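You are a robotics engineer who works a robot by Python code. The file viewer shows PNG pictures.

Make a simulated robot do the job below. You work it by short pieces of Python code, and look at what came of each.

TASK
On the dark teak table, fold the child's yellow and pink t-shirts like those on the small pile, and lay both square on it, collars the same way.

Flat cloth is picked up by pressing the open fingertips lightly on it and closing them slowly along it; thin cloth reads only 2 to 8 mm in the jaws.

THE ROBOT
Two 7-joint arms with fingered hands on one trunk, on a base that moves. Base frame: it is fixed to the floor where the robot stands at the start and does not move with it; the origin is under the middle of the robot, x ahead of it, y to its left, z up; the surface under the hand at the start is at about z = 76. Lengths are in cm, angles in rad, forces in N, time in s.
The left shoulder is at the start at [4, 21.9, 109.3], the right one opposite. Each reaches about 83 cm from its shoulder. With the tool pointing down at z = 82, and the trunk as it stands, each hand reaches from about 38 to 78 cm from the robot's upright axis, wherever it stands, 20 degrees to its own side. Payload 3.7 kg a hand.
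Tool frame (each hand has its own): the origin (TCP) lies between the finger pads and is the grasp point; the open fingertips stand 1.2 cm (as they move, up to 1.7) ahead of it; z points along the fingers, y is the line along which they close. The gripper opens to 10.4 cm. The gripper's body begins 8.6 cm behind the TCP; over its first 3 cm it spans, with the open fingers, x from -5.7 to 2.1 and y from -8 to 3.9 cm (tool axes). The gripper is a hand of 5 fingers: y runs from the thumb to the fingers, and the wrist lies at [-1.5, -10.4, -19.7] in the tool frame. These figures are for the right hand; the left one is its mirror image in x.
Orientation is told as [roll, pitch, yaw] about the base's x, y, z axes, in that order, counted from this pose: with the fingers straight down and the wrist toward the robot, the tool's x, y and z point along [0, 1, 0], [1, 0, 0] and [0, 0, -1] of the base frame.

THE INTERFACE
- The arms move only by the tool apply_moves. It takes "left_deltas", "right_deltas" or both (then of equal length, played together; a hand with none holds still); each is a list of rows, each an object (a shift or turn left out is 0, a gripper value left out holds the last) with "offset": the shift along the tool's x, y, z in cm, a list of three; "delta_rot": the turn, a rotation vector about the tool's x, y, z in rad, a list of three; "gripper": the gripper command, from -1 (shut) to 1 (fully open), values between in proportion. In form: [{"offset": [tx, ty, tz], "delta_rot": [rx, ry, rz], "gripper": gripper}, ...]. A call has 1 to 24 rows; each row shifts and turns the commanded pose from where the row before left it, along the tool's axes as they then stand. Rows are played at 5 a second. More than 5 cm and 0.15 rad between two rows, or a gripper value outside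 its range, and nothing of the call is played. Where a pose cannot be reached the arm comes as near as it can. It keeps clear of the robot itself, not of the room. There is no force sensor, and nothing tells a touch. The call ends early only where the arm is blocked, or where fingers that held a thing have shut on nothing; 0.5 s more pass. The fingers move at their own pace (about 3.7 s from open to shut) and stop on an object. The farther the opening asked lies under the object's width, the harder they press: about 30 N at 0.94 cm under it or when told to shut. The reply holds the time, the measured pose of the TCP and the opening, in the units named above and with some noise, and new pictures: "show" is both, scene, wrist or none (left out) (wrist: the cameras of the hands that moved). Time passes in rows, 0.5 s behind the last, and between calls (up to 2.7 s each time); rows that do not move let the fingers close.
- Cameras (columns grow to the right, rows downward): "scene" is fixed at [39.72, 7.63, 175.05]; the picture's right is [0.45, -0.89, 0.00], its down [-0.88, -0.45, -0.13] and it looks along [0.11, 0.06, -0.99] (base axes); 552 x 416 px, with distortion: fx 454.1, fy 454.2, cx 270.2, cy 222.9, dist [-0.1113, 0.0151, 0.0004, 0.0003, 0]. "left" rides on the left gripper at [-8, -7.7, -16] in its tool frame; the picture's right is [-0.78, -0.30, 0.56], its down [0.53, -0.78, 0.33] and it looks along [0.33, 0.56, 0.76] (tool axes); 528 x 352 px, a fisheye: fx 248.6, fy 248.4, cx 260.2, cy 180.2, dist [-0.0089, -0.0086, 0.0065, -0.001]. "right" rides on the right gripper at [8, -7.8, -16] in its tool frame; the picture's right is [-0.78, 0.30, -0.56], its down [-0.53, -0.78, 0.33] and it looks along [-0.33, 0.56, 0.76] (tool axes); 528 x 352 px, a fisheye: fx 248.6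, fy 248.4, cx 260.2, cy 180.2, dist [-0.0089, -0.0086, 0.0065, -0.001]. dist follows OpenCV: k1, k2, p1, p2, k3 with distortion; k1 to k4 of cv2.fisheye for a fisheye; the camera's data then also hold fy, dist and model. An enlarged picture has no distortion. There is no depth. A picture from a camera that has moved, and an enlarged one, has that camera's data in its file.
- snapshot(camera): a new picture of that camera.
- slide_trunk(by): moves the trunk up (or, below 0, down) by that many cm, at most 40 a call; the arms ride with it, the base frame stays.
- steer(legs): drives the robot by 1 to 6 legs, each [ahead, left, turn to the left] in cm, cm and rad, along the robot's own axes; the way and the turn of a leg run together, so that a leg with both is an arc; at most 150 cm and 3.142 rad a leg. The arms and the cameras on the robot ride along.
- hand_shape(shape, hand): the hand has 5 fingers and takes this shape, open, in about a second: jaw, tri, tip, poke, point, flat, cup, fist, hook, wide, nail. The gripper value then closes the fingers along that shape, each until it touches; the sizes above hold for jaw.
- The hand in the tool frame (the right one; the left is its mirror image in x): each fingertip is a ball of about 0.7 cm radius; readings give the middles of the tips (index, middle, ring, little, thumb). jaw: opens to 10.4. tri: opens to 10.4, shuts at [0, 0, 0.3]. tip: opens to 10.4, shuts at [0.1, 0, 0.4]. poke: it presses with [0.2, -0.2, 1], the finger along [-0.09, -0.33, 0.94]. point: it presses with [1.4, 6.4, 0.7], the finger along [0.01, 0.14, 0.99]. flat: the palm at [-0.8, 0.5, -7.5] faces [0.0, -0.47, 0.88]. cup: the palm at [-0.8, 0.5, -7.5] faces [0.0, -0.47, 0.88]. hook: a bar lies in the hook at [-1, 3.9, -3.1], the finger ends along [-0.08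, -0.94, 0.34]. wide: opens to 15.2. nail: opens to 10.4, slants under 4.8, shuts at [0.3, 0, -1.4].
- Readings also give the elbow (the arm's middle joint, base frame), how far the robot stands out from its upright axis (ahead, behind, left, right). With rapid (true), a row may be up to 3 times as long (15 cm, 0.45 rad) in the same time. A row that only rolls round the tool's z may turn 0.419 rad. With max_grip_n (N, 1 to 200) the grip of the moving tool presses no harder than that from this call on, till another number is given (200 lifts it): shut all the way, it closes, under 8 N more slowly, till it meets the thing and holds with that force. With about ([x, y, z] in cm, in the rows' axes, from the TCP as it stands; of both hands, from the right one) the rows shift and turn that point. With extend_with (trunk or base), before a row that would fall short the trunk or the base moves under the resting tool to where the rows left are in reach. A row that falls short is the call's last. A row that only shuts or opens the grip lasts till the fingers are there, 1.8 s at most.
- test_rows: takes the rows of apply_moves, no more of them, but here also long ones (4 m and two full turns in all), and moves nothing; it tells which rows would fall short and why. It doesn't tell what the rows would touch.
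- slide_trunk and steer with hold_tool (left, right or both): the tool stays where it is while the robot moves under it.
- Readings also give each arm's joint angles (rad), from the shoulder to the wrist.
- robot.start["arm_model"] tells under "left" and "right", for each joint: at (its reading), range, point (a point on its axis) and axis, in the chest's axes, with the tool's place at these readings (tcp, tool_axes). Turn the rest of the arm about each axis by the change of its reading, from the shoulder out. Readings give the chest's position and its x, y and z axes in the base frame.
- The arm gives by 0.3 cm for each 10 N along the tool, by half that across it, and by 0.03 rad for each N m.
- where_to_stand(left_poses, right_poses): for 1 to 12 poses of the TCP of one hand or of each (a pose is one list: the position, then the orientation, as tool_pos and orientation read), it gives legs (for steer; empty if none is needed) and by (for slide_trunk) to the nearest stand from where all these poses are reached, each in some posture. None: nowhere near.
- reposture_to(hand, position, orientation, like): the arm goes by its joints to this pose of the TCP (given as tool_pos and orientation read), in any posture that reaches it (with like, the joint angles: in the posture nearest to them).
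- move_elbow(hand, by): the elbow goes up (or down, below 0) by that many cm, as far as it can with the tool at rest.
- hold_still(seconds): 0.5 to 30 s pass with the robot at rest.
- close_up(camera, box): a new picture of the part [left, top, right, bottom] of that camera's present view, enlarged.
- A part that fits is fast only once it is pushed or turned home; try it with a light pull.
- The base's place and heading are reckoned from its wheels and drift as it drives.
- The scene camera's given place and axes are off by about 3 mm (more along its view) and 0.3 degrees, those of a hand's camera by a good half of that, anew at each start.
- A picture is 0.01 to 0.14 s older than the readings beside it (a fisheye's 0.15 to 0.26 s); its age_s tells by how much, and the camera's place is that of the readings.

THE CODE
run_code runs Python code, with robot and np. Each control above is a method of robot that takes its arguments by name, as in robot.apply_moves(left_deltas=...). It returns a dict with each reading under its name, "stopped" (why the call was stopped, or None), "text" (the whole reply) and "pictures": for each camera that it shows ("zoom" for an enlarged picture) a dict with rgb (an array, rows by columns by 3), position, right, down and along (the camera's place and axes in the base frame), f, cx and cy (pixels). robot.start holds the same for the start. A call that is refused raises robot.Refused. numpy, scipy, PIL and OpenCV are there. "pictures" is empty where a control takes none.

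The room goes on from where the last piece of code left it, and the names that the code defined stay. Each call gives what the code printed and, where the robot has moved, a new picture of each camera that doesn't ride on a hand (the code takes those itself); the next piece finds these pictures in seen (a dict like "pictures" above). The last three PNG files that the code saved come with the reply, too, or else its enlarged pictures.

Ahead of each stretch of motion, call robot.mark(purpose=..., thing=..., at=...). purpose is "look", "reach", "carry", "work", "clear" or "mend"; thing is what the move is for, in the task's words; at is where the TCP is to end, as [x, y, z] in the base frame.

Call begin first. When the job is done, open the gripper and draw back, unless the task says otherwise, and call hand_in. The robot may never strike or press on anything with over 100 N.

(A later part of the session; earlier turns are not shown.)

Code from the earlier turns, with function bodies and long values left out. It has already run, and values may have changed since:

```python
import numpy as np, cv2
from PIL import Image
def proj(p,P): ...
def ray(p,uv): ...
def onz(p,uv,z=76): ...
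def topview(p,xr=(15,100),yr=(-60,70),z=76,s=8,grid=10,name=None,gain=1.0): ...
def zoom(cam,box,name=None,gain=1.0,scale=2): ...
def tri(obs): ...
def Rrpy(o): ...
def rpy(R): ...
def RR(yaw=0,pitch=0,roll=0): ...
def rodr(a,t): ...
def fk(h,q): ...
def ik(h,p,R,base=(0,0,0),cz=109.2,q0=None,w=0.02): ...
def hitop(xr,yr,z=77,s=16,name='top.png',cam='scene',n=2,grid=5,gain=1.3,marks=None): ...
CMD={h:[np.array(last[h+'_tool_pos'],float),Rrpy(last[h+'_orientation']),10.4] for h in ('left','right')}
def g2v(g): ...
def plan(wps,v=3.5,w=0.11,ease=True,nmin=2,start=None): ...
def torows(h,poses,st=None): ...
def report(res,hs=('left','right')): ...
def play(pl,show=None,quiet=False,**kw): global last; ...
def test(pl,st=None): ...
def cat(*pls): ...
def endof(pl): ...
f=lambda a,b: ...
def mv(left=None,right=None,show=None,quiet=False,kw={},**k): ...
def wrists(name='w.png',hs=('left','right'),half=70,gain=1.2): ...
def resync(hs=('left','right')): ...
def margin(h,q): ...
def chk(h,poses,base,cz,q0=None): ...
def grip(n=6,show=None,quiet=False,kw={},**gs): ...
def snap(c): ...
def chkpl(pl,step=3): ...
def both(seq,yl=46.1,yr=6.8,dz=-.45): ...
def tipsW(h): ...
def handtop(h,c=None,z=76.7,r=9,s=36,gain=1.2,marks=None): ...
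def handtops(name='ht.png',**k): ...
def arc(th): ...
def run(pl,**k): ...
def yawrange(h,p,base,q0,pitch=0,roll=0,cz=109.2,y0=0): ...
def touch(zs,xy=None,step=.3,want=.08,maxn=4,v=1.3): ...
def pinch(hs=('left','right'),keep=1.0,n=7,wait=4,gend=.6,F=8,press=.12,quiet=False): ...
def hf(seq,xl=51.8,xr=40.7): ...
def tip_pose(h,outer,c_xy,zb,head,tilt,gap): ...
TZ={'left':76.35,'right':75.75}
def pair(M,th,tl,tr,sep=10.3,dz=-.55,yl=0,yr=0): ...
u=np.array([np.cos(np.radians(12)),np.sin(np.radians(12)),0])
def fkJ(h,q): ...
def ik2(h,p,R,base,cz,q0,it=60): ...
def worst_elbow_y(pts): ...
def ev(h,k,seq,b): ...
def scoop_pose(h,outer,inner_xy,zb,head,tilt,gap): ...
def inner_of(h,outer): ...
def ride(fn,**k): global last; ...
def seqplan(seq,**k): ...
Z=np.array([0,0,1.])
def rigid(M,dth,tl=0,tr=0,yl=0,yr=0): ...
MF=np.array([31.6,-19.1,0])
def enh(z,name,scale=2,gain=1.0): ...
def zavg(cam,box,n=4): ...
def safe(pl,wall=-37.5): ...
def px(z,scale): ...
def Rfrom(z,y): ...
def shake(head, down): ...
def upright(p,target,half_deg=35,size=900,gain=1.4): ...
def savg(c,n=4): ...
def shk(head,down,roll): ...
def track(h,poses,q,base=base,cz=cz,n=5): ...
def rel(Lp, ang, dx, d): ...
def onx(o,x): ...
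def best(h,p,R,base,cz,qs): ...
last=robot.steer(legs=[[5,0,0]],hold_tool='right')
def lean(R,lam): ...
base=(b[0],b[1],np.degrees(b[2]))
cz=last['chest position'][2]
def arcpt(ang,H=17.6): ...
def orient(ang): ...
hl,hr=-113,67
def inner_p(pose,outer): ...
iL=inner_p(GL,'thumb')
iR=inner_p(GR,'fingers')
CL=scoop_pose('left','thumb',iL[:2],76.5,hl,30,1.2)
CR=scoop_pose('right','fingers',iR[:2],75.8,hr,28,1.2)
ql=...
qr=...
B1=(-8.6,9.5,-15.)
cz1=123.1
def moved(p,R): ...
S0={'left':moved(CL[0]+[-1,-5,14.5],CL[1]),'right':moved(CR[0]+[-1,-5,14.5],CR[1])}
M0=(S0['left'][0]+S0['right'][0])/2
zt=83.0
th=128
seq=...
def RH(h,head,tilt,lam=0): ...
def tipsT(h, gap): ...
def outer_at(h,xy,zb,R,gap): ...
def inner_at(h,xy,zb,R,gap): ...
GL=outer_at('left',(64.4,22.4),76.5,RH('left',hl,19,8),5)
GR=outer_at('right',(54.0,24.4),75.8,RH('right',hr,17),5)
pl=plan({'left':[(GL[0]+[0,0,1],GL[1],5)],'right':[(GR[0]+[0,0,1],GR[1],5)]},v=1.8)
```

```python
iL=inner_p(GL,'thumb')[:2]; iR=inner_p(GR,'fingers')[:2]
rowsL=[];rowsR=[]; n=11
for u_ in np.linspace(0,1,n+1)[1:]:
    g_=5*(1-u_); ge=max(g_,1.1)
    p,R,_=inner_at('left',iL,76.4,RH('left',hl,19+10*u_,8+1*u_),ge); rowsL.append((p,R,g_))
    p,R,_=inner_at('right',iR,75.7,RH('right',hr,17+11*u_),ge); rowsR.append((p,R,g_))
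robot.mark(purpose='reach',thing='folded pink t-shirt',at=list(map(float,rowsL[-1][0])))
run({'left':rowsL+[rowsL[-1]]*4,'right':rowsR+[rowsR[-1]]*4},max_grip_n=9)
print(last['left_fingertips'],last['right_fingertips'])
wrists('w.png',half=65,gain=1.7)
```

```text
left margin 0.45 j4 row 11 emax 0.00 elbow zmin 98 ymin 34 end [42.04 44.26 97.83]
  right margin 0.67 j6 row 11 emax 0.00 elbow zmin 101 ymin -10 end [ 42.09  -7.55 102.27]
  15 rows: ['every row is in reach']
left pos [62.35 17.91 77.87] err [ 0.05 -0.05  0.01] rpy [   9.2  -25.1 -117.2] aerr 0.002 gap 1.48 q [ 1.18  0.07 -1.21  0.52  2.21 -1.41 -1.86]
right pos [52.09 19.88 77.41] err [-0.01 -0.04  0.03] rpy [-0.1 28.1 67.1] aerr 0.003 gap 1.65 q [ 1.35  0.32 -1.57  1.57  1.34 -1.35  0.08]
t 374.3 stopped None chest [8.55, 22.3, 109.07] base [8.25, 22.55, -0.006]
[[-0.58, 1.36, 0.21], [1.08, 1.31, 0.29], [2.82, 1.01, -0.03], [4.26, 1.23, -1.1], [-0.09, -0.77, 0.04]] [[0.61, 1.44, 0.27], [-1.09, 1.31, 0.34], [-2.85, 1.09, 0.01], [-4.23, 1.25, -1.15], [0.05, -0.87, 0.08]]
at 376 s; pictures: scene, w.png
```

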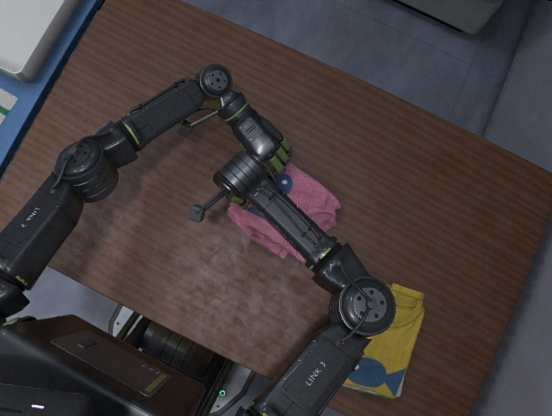

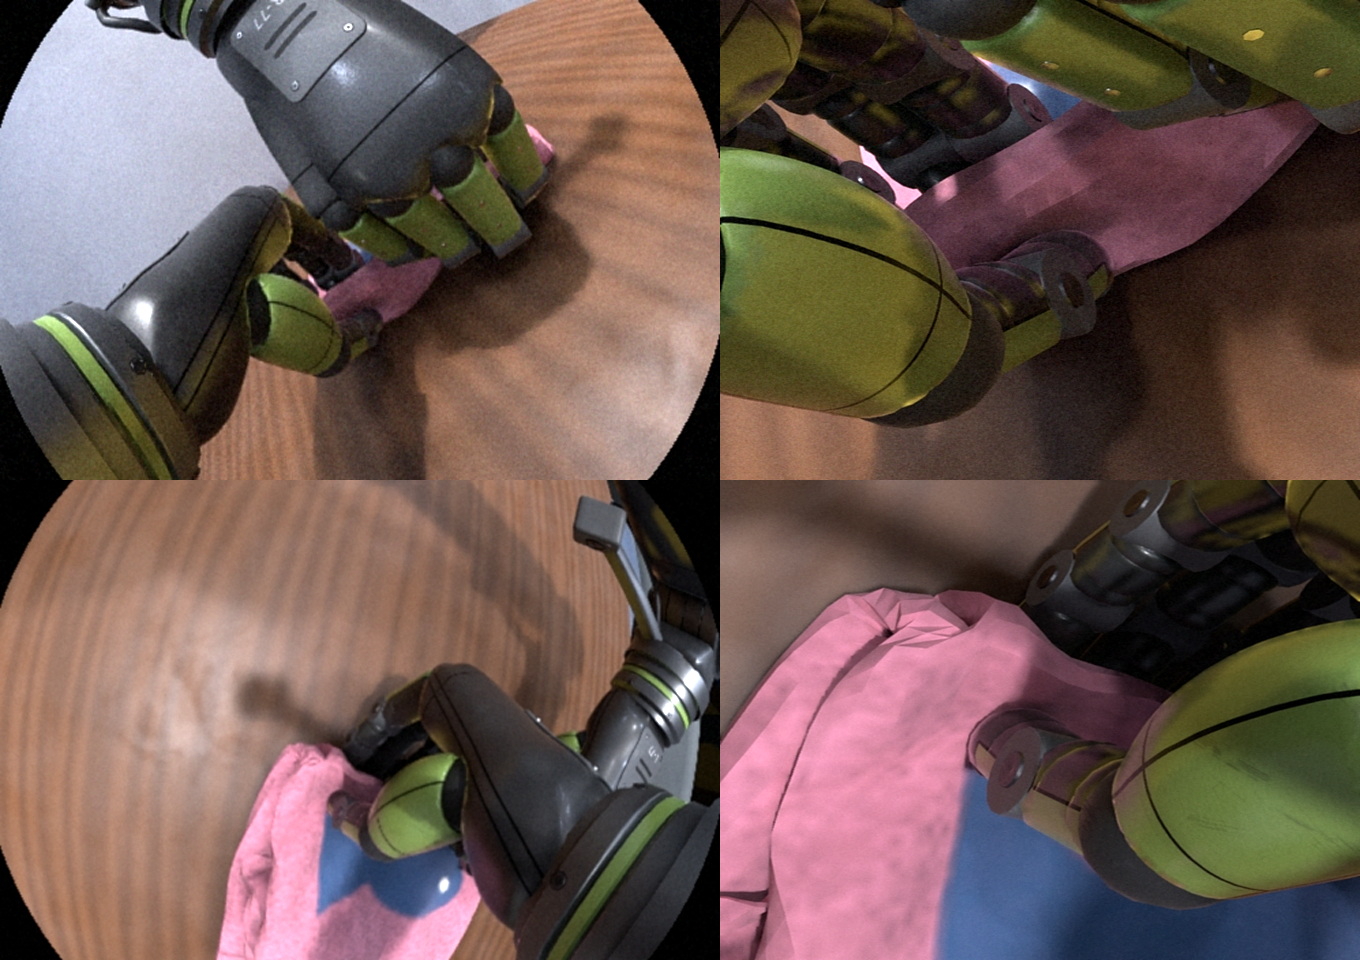

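```python
pL,RL,_=CMD['left']; pR,RRt,_=CMD['right']
d1=np.array([-.5,-1.2,6]); d2=np.array([-2,-5,16])
robot.mark(purpose='carry',thing='folded pink t-shirt',at=[31,-19,86])
run(plan({'left':[(pL+d1,RH('left',hl,27,7),0),(pL+d2,RH('left',hl,24,3),0)],'right':[(pR+d1,RH('right',hr,26),0),(pR+d2,RH('right',hr,24),0)]},v=2.2))
print(last['left_fingertips'],last['right_fingertips'],last['trunk travel left (down, up)'])
wrists('w.png',half=100,gain=1.5)
```

```text
left margin 0.48 j2 row 0 emax 0.00 elbow zmin 98 ymin 29 end [ 43.83  45.19 104.95]
  right margin 0.46 j6 row 8 emax 0.00 elbow zmin 103 ymin -14 end [ 40.48 -13.84 109.64]
  9 rows: ['every row is in reach']
left pos [60.29 12.77 93.84] err [-0.01 -0.19 -0.02] rpy [   3.   -22.9 -114.3] aerr 0.003 gap 1.39 q [ 1.43  0.1  -1.25  0.83  2.25 -1.37 -1.36]
right pos [50.03 14.79 93.33] err [-0.07 -0.13 -0.05] rpy [-0.1 24.3 67. ] aerr 0.005 gap 0.59 q [ 1.58  0.53 -1.37  1.81  1.6  -1.55  0.12]
t 379.0 stopped None chest [8.58, 22.24, 109.15] base [8.26, 22.55, -0.006]
[[-0.62, 1.2, 0.34], [1.03, 1.34, 0.26], [2.73, 0.82, 0.0], [4.18, 1.03, -1.18], [-0.09, -0.77, 0.04]] [[0.61, 1.2, 0.43], [-1.1, 1.05, 0.37], [-2.81, 0.62, 0.17], [-4.31, 0.77, -1.25], [0.03, -0.75, 0.23]] [-32.9, 14.2]
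at 380 s; pictures: scene, w.png
```

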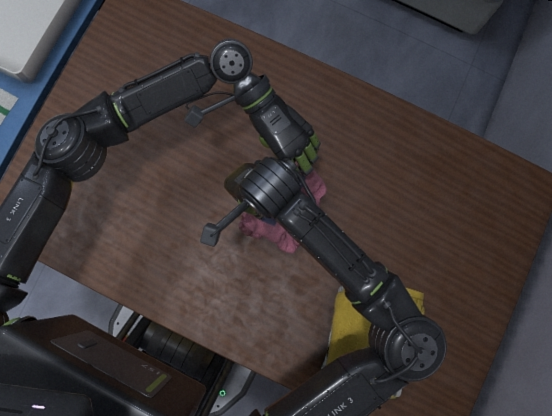

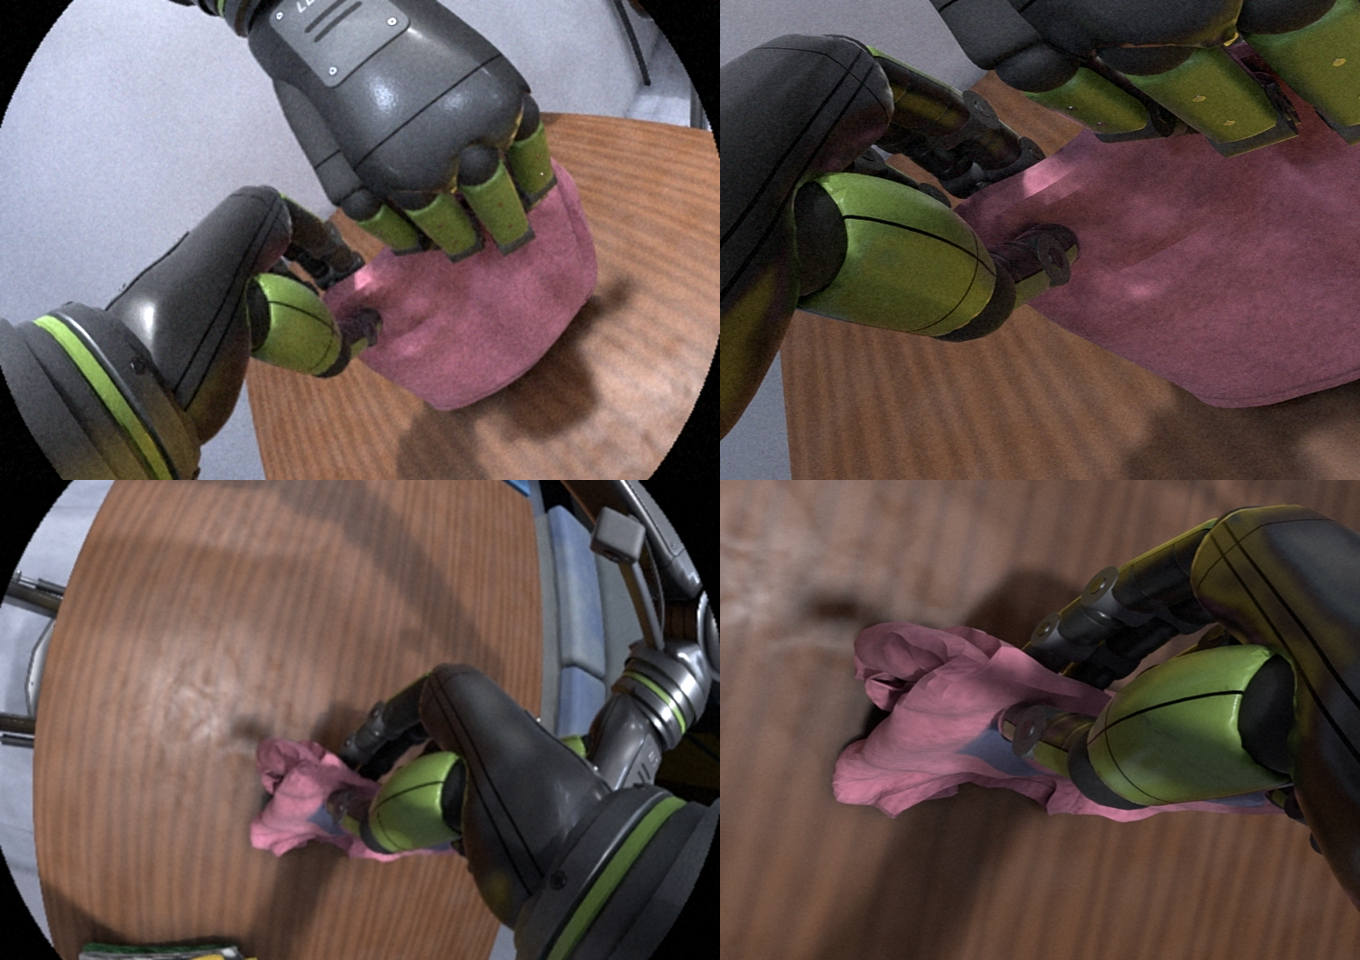

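```python
robot.mark(purpose='carry',thing='folded pink t-shirt',at=[31,-19,86])
ride(robot.slide_trunk,by=13.5)
print(last['left_fingertips'],last['right_fingertips'])
wrists('w.png',half=100,gain=1.5)
z3=zavg('scene',[200,130,350,270],4); enh(z3,'b.png',2,1.1)
```

```text
left pos [ 60.31  12.86 107.24] err [0. 0. 0.] rpy [   3.   -22.9 -114.3] aerr 0.000 gap 1.39 q [ 1.43  0.11 -1.26  0.84  2.26 -1.36 -1.36]
right pos [ 50.07  14.74 106.75] err [0. 0. 0.] rpy [-0.1 24.4 67.1] aerr 0.000 gap 0.61 q [ 1.59  0.53 -1.38  1.81  1.61 -1.54  0.12]
t 382.1 stopped None chest [8.74, 22.23, 122.49] base [8.26, 22.55, -0.006]
stands out [65.0, 29.0, 31.0, 43.0] elbows [43.79, 45.71, 118.71] [40.62, -14.09, 123.52]
[[-0.62, 1.2, 0.34], [1.03, 1.34, 0.26], [2.73, 0.82, 0.0], [4.18, 1.03, -1.18], [-0.09, -0.77, 0.04]] [[0.61, 1.2, 0.43], [-1.08, 1.0, 0.4], [-2.86, 0.54, 0.0], [-4.22, 0.75, -1.27], [0.03, -0.75, 0.23]]
at 383 s; pictures: scene, w.png, b.png
```

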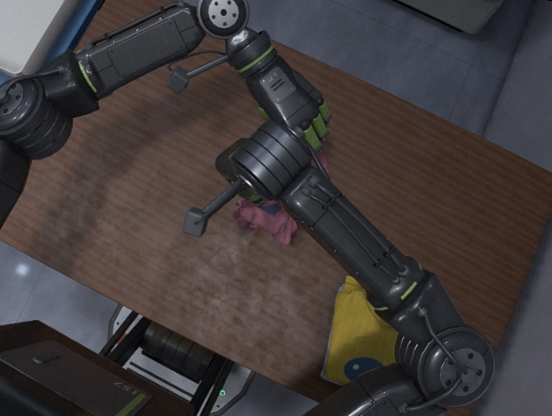

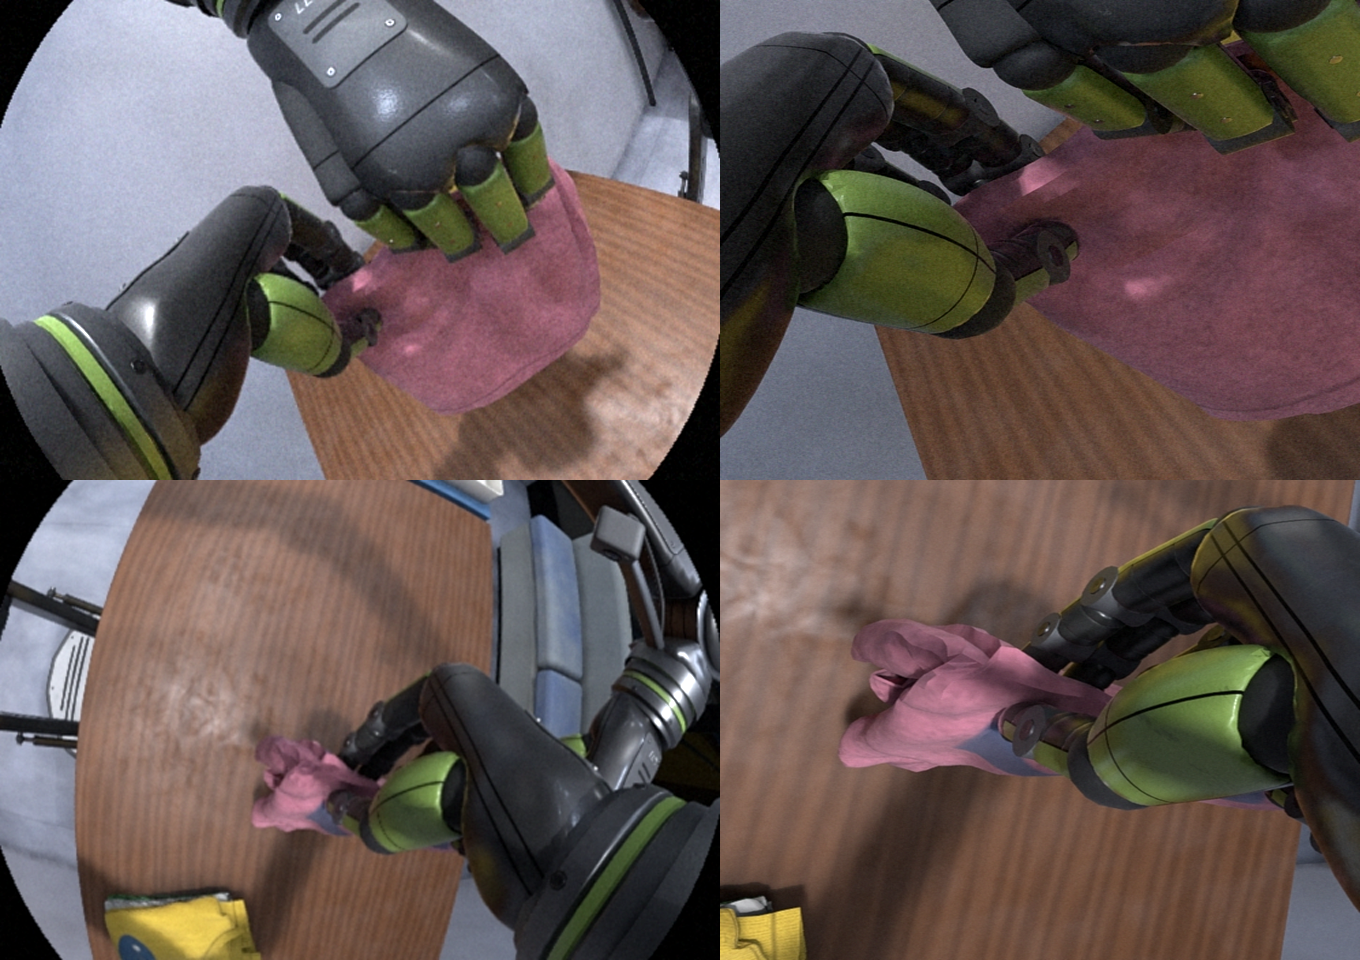

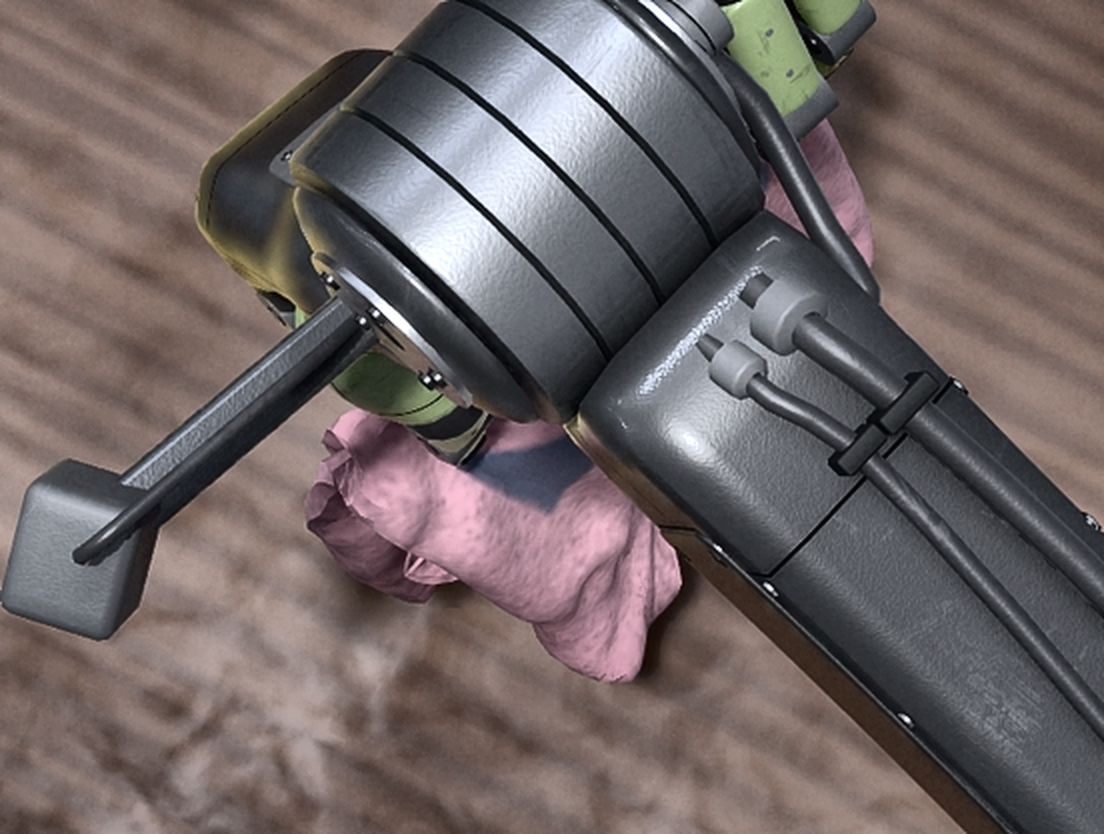

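```python
z1=zavg('right',[170,170,280,280],5); enh(z1,'a.png',2,1.2)
z2=zavg('left',[250,100,460,320],5); enh(z2,'b.png',2,1.3)
print(z1['position'],z2['position'])
```

```text
[ 42.42  17.56 124.62] [ 57.72  28.46 118.63]
at 383 s; pictures: a.png, b.png
```

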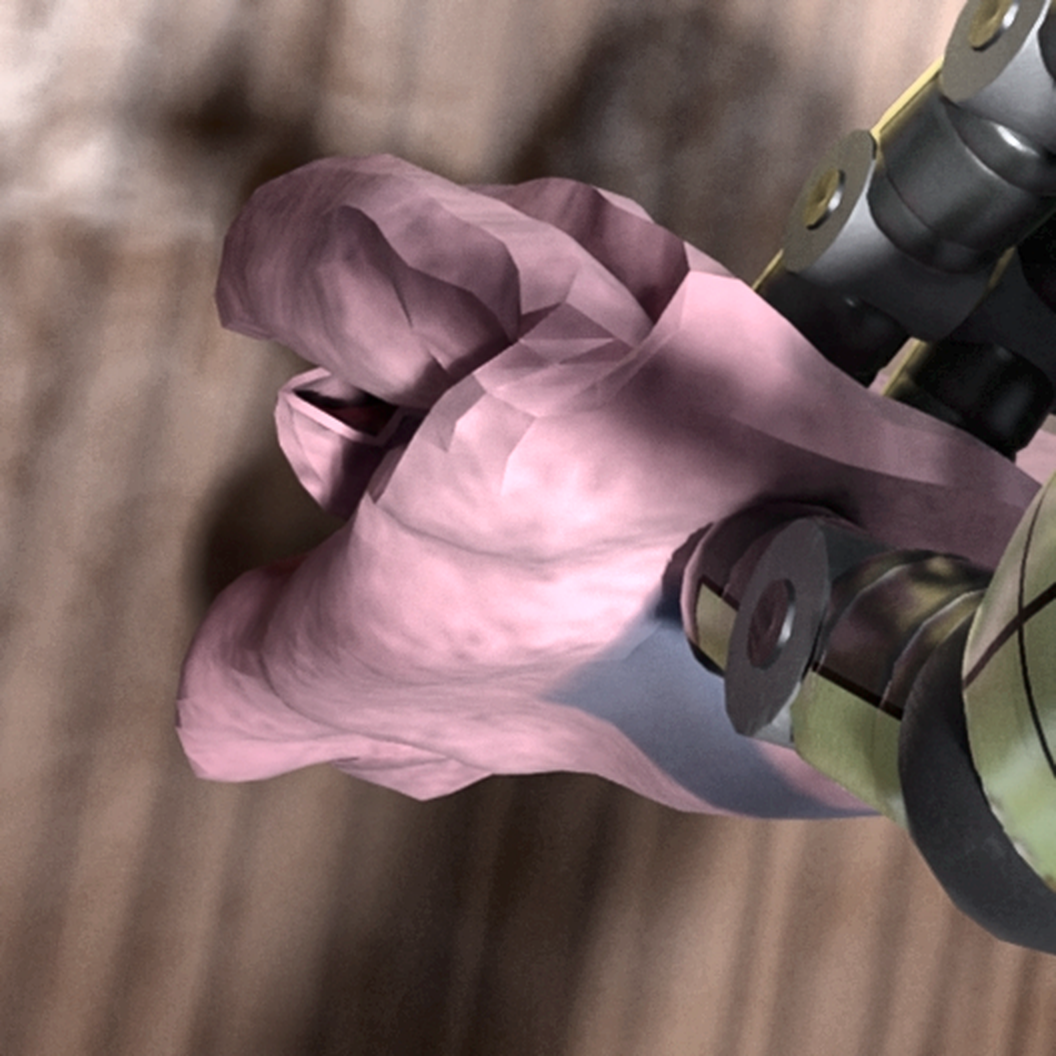

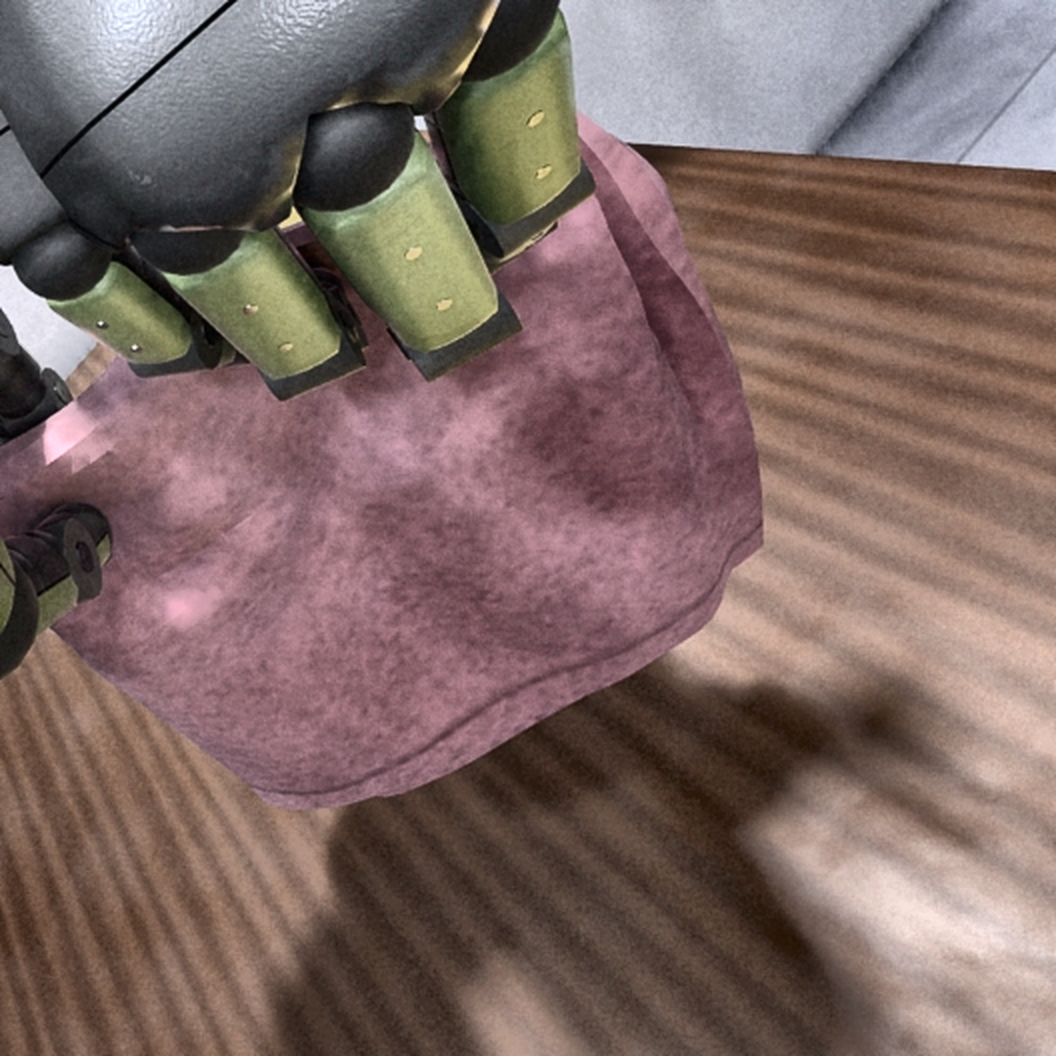

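```python
a=px(z1,2); b_=px(z2,2); c_=px(z3,2)
print('hem near corner',tri([a(224,327),b_(762,545)]),tri([a(224,327),c_(425,602)]))
print('shoulder near corner',tri([a(200,777),c_(628,680)]))
print('collar tip B',tri([a(422,798),c_(681,580)]))
print('cuff',tri([a(285,392),c_(408,578)]))
```

```text
hem near corner (array([46.85, 14.04, 85.33]), [0.7, 0.7]) (array([46.23, 14.32, 93.59]), [0.0, 0.0])
shoulder near corner (array([47.06,  7.75, 92.48]), [0.06, 0.06])
collar tip B (array([50.42,  7.64, 92.61]), [0.08, 0.08])
cuff (array([ 46.05,  14.46, 100.88]), [0.03, 0.03])
at 383 s; pictures: none, as the robot has not moved
```

```python
for uv in [(762,545),(700,625),(520,738),(400,795),(300,806),(265,797)]:
    print(uv,[onz(*b_(*uv),z=zz)[0].round(1) for zz in (88,90)])
robot.mark(purpose='carry',thing='folded pink t-shirt',at=[31,-19,86])
ride(robot.steer,legs=[[-15.1,-14.0,-0.256]])
print(last['left_fingertips'],last['right_fingertips'])
wrists('w.png',half=100,gain=1.5)
```

```text
(762, 545) [array([47.4, 15.8, 88. ]), array([48.1, 16.6, 90. ])]
(700, 625) [array([50.7, 16. , 88. ]), array([51.1, 16.8, 90. ])]
(520, 738) [array([57.1, 14.4, 88. ]), array([57.1, 15.3, 90. ])]
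(400, 795) [array([61.4, 12.8, 88. ]), array([61.2, 13.8, 90. ])]
(300, 806) [array([64.5, 10.4, 88. ]), array([64.1, 11.6, 90. ])]
(265, 797) [array([65.4,  9.2, 88. ]), array([64.9, 10.4, 90. ])]
left pos [ 39.7  -11.36 107.34] err [0. 0. 0.] rpy [   3.1  -22.8 -128.8] aerr 0.000 gap 1.39 q [ 1.43  0.1  -1.26  0.84  2.26 -1.36 -1.36]
right pos [ 30.29  -6.97 106.9 ] err [0. 0. 0.] rpy [ 0.2 23.9 52.7] aerr 0.000 gap 0.63 q [ 1.59  0.54 -1.37  1.81  1.61 -1.54  0.11]
t 385.1 stopped None chest [-7.93, 10.62, 122.5] base [-8.12, 10.78, -0.259]
stands out [65.0, 30.0, 31.0, 44.0] elbows [32.0, 24.62, 118.8] [13.9, -32.49, 123.51]
[[-0.62, 1.2, 0.34], [1.03, 1.34, 0.26], [2.73, 0.82, 0.0], [4.18, 1.03, -1.18], [-0.09, -0.77, 0.04]] [[0.63, 1.09, 0.51], [-1.08, 1.0, 0.4], [-2.86, 0.54, 0.0], [-4.27, 0.64, -1.21], [-0.06, -0.76, 0.2]]
at 387 s; pictures: scene, w.png
```

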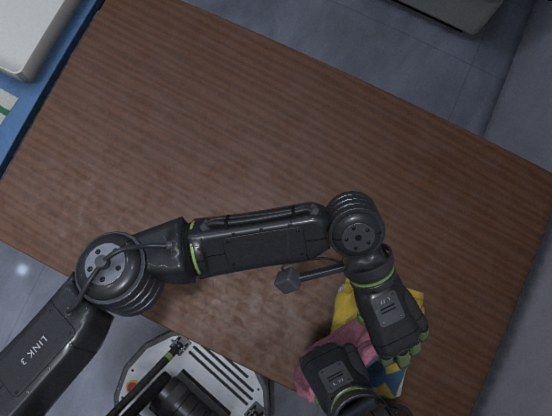

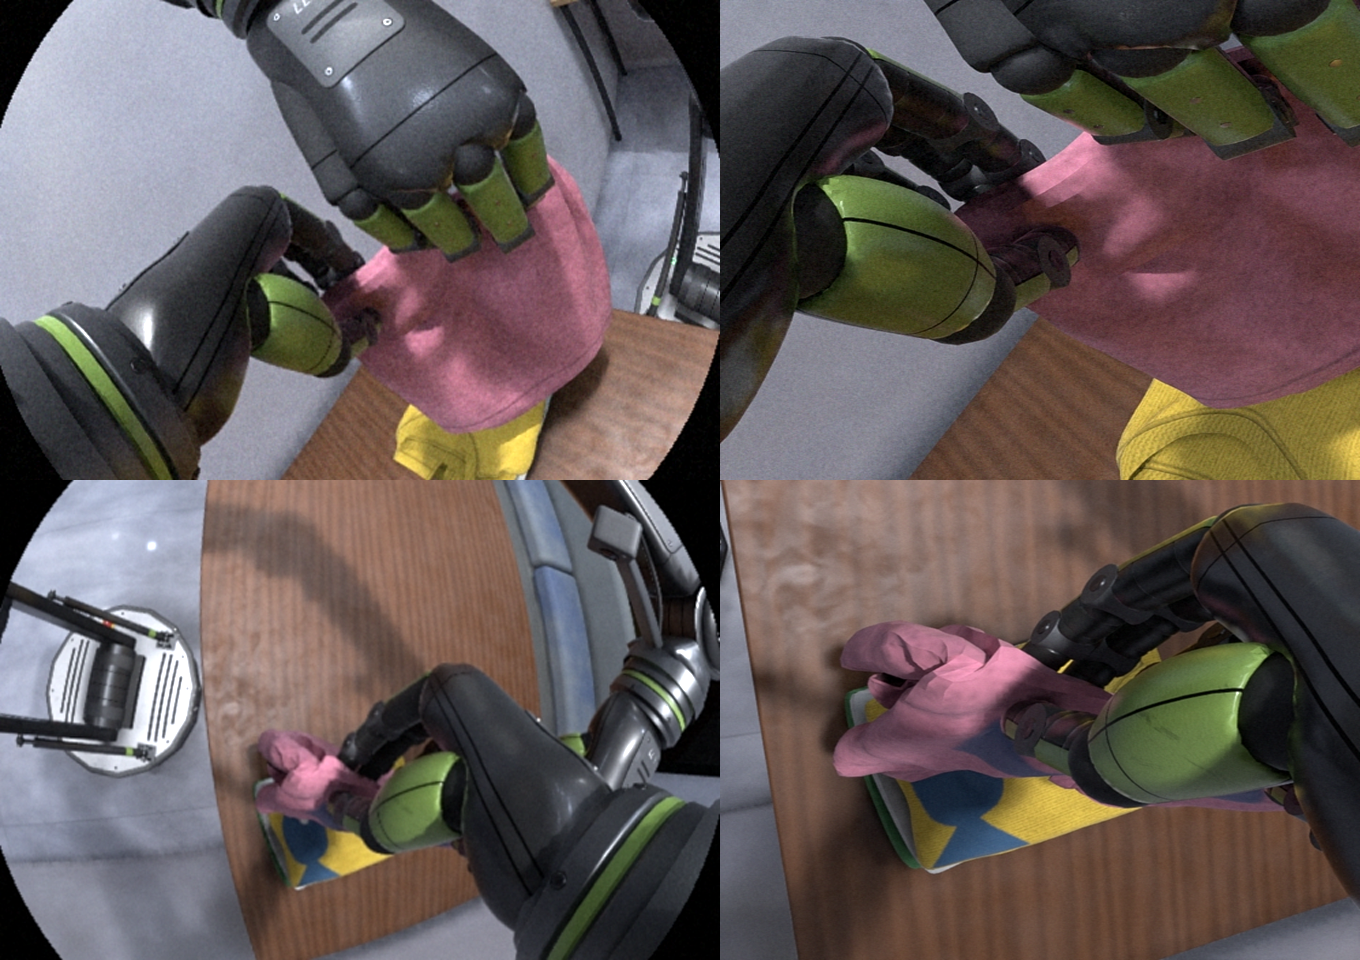

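```python
z1=zavg('right',[175,205,290,320],5); enh(z1,'a.png',2,1.2)
z2=zavg('left',[280,270,410,352],5); enh(z2,'b.png',2,1.2)
hitop((22,56),(-33,1),82.5,28,'c.png',cam='right',n=2,grid=2);
```

```text
at 388 s; pictures: a.png, b.png, c.png
```

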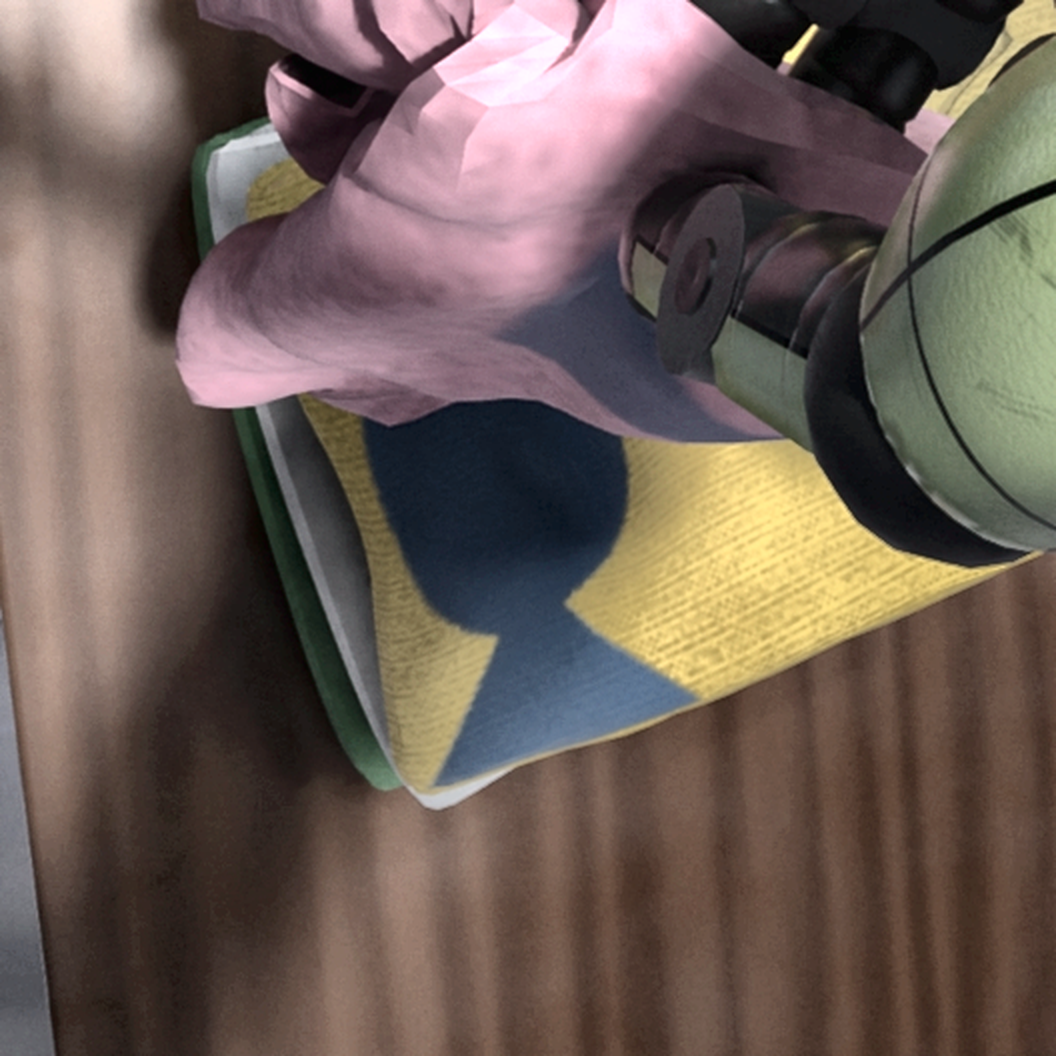

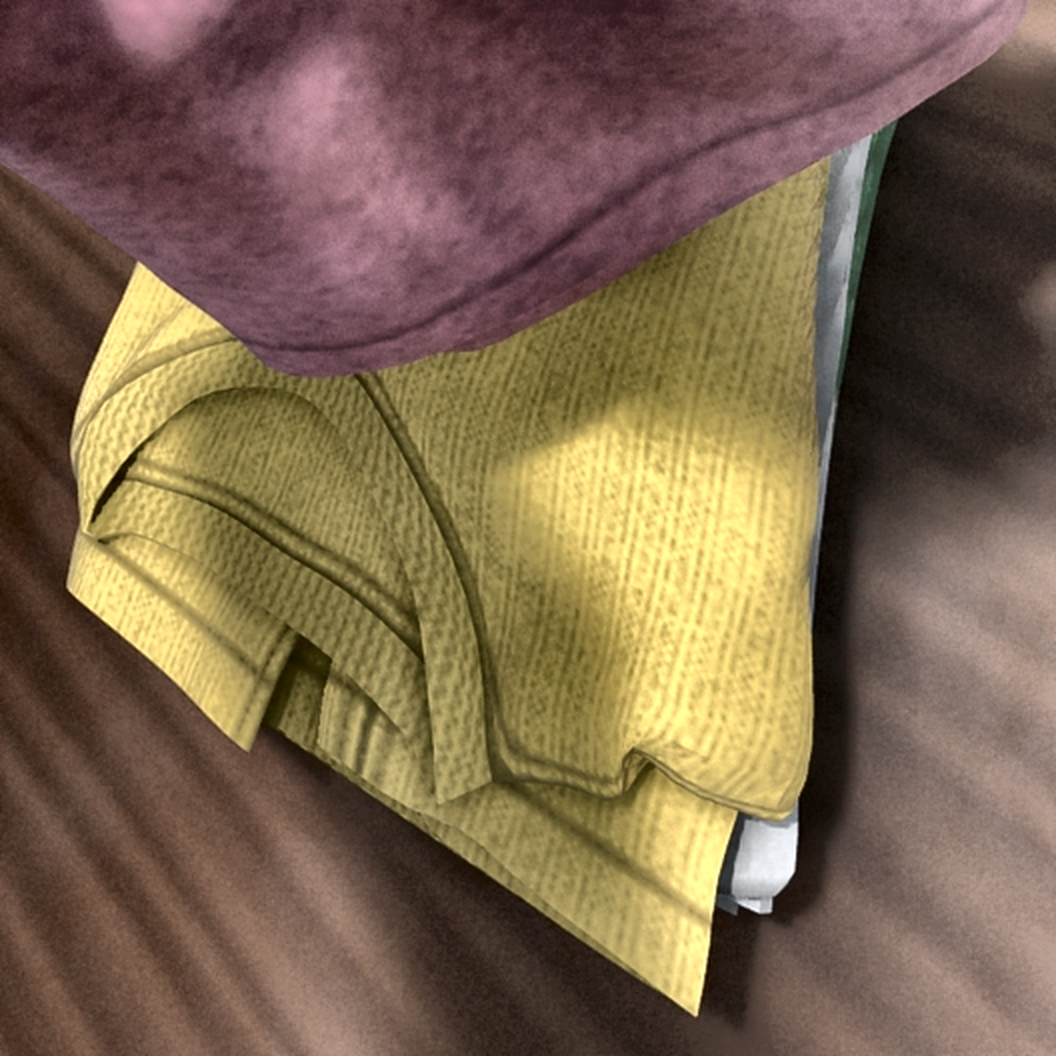

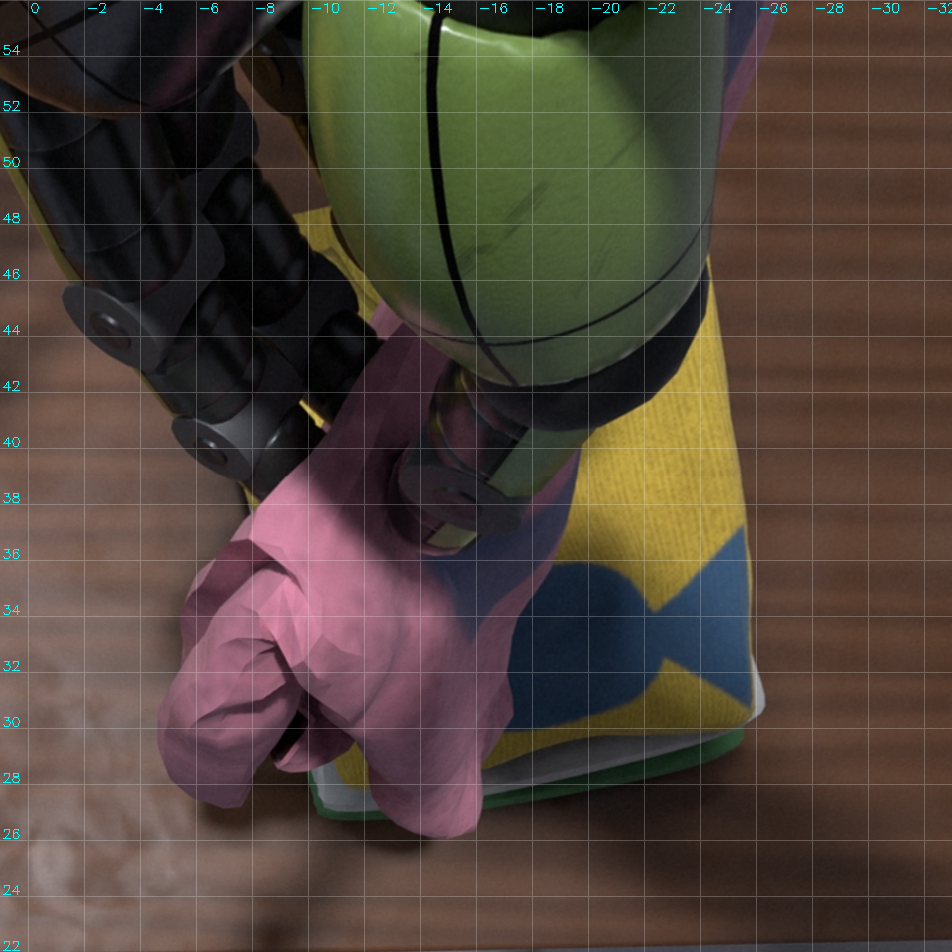

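```python
a=px(z1,2); b_=px(z2,2)
print('white near-right',onz(*a(437,808),z=79.3),'near-left',onz(*a(213,150),z=79.3))
print('green near-right',onz(*a(385,790),z=77.5),'near-left',onz(*a(200,148),z=77.5))
print('yellow near-right',onz(*a(425,795),z=82),'near-left',onz(*a(255,185),z=82),'mid',onz(*a(372,575),z=82.5))
print('left cam: yellow hem corners',onz(*b_(697,1015),z=80.3),onz(*b_(68,585),z=80.8),'white far-left',onz(*b_(790,890),z=79),'collar tips',onz(*b_(440,800),z=82),onz(*b_(88,530),z=82),'shoulder',onz(*b_(795,810),z=81.7))
b=last['robot x, y, heading']; base=(b[0],b[1],np.degrees(b[2])); cz=last['chest position'][2]
S0={h:(CMD[h][0].copy(),CMD[h][1].copy()) for h in ('left','right')}; M0=(S0['left'][0]+S0['right'][0])/2; print(M0)
```

```text
white near-right [[ 31.33 -28.13  79.3 ]] near-left [[ 27.49 -11.14  79.3 ]]
green near-right [[ 30.38 -28.3   77.5 ]] near-left [[ 27.35 -11.39  77.5 ]]
yellow near-right [[ 30.62 -26.21  82.  ]] near-left [[ 28.08 -11.53  82.  ]] mid [[ 29.79 -20.62  82.5 ]]
left cam: yellow hem corners [[49.03 -6.55 80.3 ]] [[ 52.96 -22.48  80.8 ]] white far-left [[46.28 -6.35 79.  ]] collar tips [[ 49.34 -11.26  82.  ]] [[ 51.18 -21.9   82.  ]] shoulder [[44.75 -5.98 81.7 ]]
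[ 35.    -9.16 107.12]
at 388 s; pictures: none, as the robot has not moved
```

```python
MF=np.array([32.0,-19.1,0]); u=np.array([np.cos(np.radians(12.5)),np.sin(np.radians(12.5)),0]); zt=82.8; th=127.3
PA=MF+20.5*u+Z*105.5
turn=[rigid(M0*.72+.28*PA,32,0,-3,-1,-2),rigid(M0*.45+.55*PA,64,0,-8,-2,-5),rigid(M0*.2+.8*PA,96,0,-13,-4,-8),rigid(PA,th,0,-18,-6,-10)]
lay=[rigid(MF+18.5*u+Z*(zt+17.8),th,0,-18,-6,-10),rigid(MF+15.5*u+Z*(zt+15.7),th,-1,-17,-6,-9),rigid(MF+12.2*u+Z*(zt+13.5),th,-2,-16,-5,-8),rigid(MF+7*u+Z*(zt+9),th,-3,-14,-4,-6),rigid(MF+2.7*u+Z*(zt+5.7),th,-4,-12,-3,-4),rigid(MF-.3*u+Z*(zt+2.9),th,-5,-11,-3,-4)]
plT=seqplan(turn,v=2.6,w=.11); plL=seqplan(lay,v=1.8,w=.1,start=endof(plT))
print(safe(plT)); 
for h in ('left','right'):
    track(h,[(CMD[h][0],CMD[h][1])]+[s_[h][:2] for s_ in turn+lay],np.array(last[h+'_joint angles']),base,cz,n=8)
print(safe(cat(plT,plL)))
```

```text
left margin 0.45 j2 row 22 emax 0.00 elbow zmin 118 ymin -7 end [ 31.73  22.36 119.17]
  right margin 0.29 j6 row 12 emax 0.00 elbow zmin 123 ymin -33 end [ 19.52 -23.38 124.22]
  23 rows: ['every row is in reach']
True
   left [ 45. -10. 107.] e0.0 m0.55/j2 elbow [ 33.  32. 119.] q [ 1.43  0.36 -1.37  1.23  2.07 -0.82 -0.86]
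   left [ 48.  -9. 106.] e0.0 m0.76/j3 elbow [ 33.  35. 126.] q [ 1.69  0.44 -1.81  1.52  1.23 -0.39  0.47]
   left [ 50.  -9. 106.] e0.0 m0.73/j2 elbow [ 33.  31. 123.] q [ 1.57  0.33 -1.65  1.59  0.59 -0.98  1.23]
   left [ 51. -10. 106.] e0.0 m0.45/j2 elbow [ 32.  22. 122.] q [ 1.56  0.05 -1.64  1.37  0.52 -1.47  1.54]
   left [ 49. -10. 101.] e0.0 m0.43/j2 elbow [ 32.  22. 119.] q [ 1.48  0.03 -1.7   1.39  0.45 -1.48  1.63]
   left [ 46. -11.  99.] e0.0 m0.40/j2 elbow [ 31.  21. 118.] q [ 1.44 -0.   -1.74  1.44  0.4  -1.54  1.71]
   left [ 43. -11.  97.] e0.0 m0.35/j2 elbow [ 30.  19. 116.] q [ 1.39 -0.05 -1.77  1.47  0.35 -1.63  1.78]
   left [ 38. -13.  92.] e0.0 m0.25/j2 elbow [ 28.  17. 113.] q [ 1.28 -0.15 -1.84  1.45  0.27 -1.73  1.89]
   left [ 34. -13.  89.] e0.0 m0.20/j2 elbow [ 19.  18. 100.] q [ 0.71 -0.2  -1.41  1.4  -0.45 -1.74  1.46]
   left [ 31. -14.  86.] e0.0 m0.16/j2 elbow [16. 17. 98.] q [ 0.62 -0.24 -1.45  1.34 -0.55 -1.72  1.51]
   right [ 35. -11. 106.] e0.0 m0.38/j6 elbow [ 15. -31. 123.] q [ 1.58  0.47 -1.38  1.55  1.68 -1.63 -0.62]
   right [ 40. -15. 106.] e0.0 m0.34/j6 elbow [ 17. -29. 125.] q [ 1.64  0.38 -1.49  1.27  1.69 -1.67 -1.31]
   right [ 47. -18. 106.] e0.0 m0.34/j6 elbow [ 18. -26. 125.] q [ 1.66  0.28 -1.55  0.99  1.62 -1.66 -2.  ]
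   right [ 53. -20. 105.] e0.0 m0.32/j7 elbow [ 19. -23. 125.] q [ 1.64  0.18 -1.56  0.72  1.56 -1.56 -2.69]
   right [ 51. -20. 100.] e0.0 m0.33/j7 elbow [ 18. -26. 122.] q [ 1.57  0.29 -1.59  0.92  1.53 -1.49 -2.59]
   right [ 48. -21.  98.] e0.0 m0.42/j7 elbow [ 16. -29. 121.] q [ 1.54  0.4  -1.6   1.11  1.52 -1.47 -2.53]
   right [ 45. -22.  96.] e0.0 m0.48/j7 elbow [ 14. -32. 121.] q [ 1.51  0.5  -1.62  1.28  1.5  -1.44 -2.48]
   right [ 40. -23.  92.] e0.0 m0.53/j7 elbow [ 11. -35. 119.] q [ 1.44  0.64 -1.65  1.47  1.46 -1.39 -2.44]
   right [ 36. -24.  88.] e0.0 m0.56/j7 elbow [  9. -37. 118.] q [ 1.38  0.73 -1.69  1.59  1.43 -1.35 -2.44]
   right [ 33. -24.  85.] e0.0 m0.56/j7 elbow [  7. -38. 117.] q [ 1.33  0.79 -1.72  1.66  1.39 -1.3  -2.42]
  left margin 0.12 j2 row 41 emax 0.00 elbow zmin 106 ymin -12 end [ 22.85  14.08 106.28]
  right margin 0.29 j6 row 12 emax 0.00 elbow zmin 118 ymin -38 end [  6.48 -37.87 115.4 ]
  42 rows: ['every row is in reach']
False
at 388 s; pictures: scene
```

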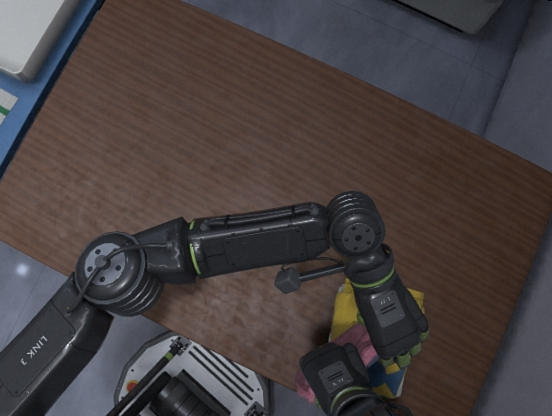

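```python
robot.mark(purpose='carry',thing='folded pink t-shirt',at=[31.7,-19.2,85.7])
run(plT)
print(last['left_fingertips'],last['right_fingertips'],last['left_elbow'],last['right_elbow'])
wrists('w.png',half=100,gain=1.4)
z3=zavg('scene',[320,240,470,400],4); enh(z3,'b.png',2,1.1)
```

```text
left margin 0.45 j2 row 22 emax 0.00 elbow zmin 118 ymin -7 end [ 31.73  22.36 119.17]
  right margin 0.29 j6 row 12 emax 0.00 elbow zmin 123 ymin -33 end [ 19.52 -23.38 124.22]
  23 rows: ['every row is in reach']
left pos [ 50.89  -9.51 105.7 ] err [-0.02  0.08 -0.02] rpy [  3.1 -22.6  -7.4] aerr 0.004 gap 1.37 q [ 1.54  0.04 -1.63  1.37  0.51 -1.48  1.53]
right pos [ 53.09 -19.59 105.38] err [-0.03  0.15  0.1 ] rpy [  0.2  42.1 170. ] aerr 0.004 gap 0.65 q [ 1.61  0.22 -1.48  0.8   1.48 -1.59 -2.65]
t 394.0 stopped None chest [-7.77, 10.64, 122.86] base [-8.11, 10.79, -0.259]
[[-0.62, 1.2, 0.34], [1.03, 1.34, 0.26], [2.73, 0.82, 0.0], [4.18, 1.03, -1.18], [-0.09, -0.77, 0.04]] [[0.63, 1.09, 0.51], [-1.08, 1.0, 0.4], [-2.86, 0.54, 0.0], [-4.32, 0.67, -1.22], [0.15, -0.84, 0.14]] [31.7, 22.61, 121.99] [19.21, -24.08, 124.4]
at 394 s; pictures: scene, w.png, b.png
```

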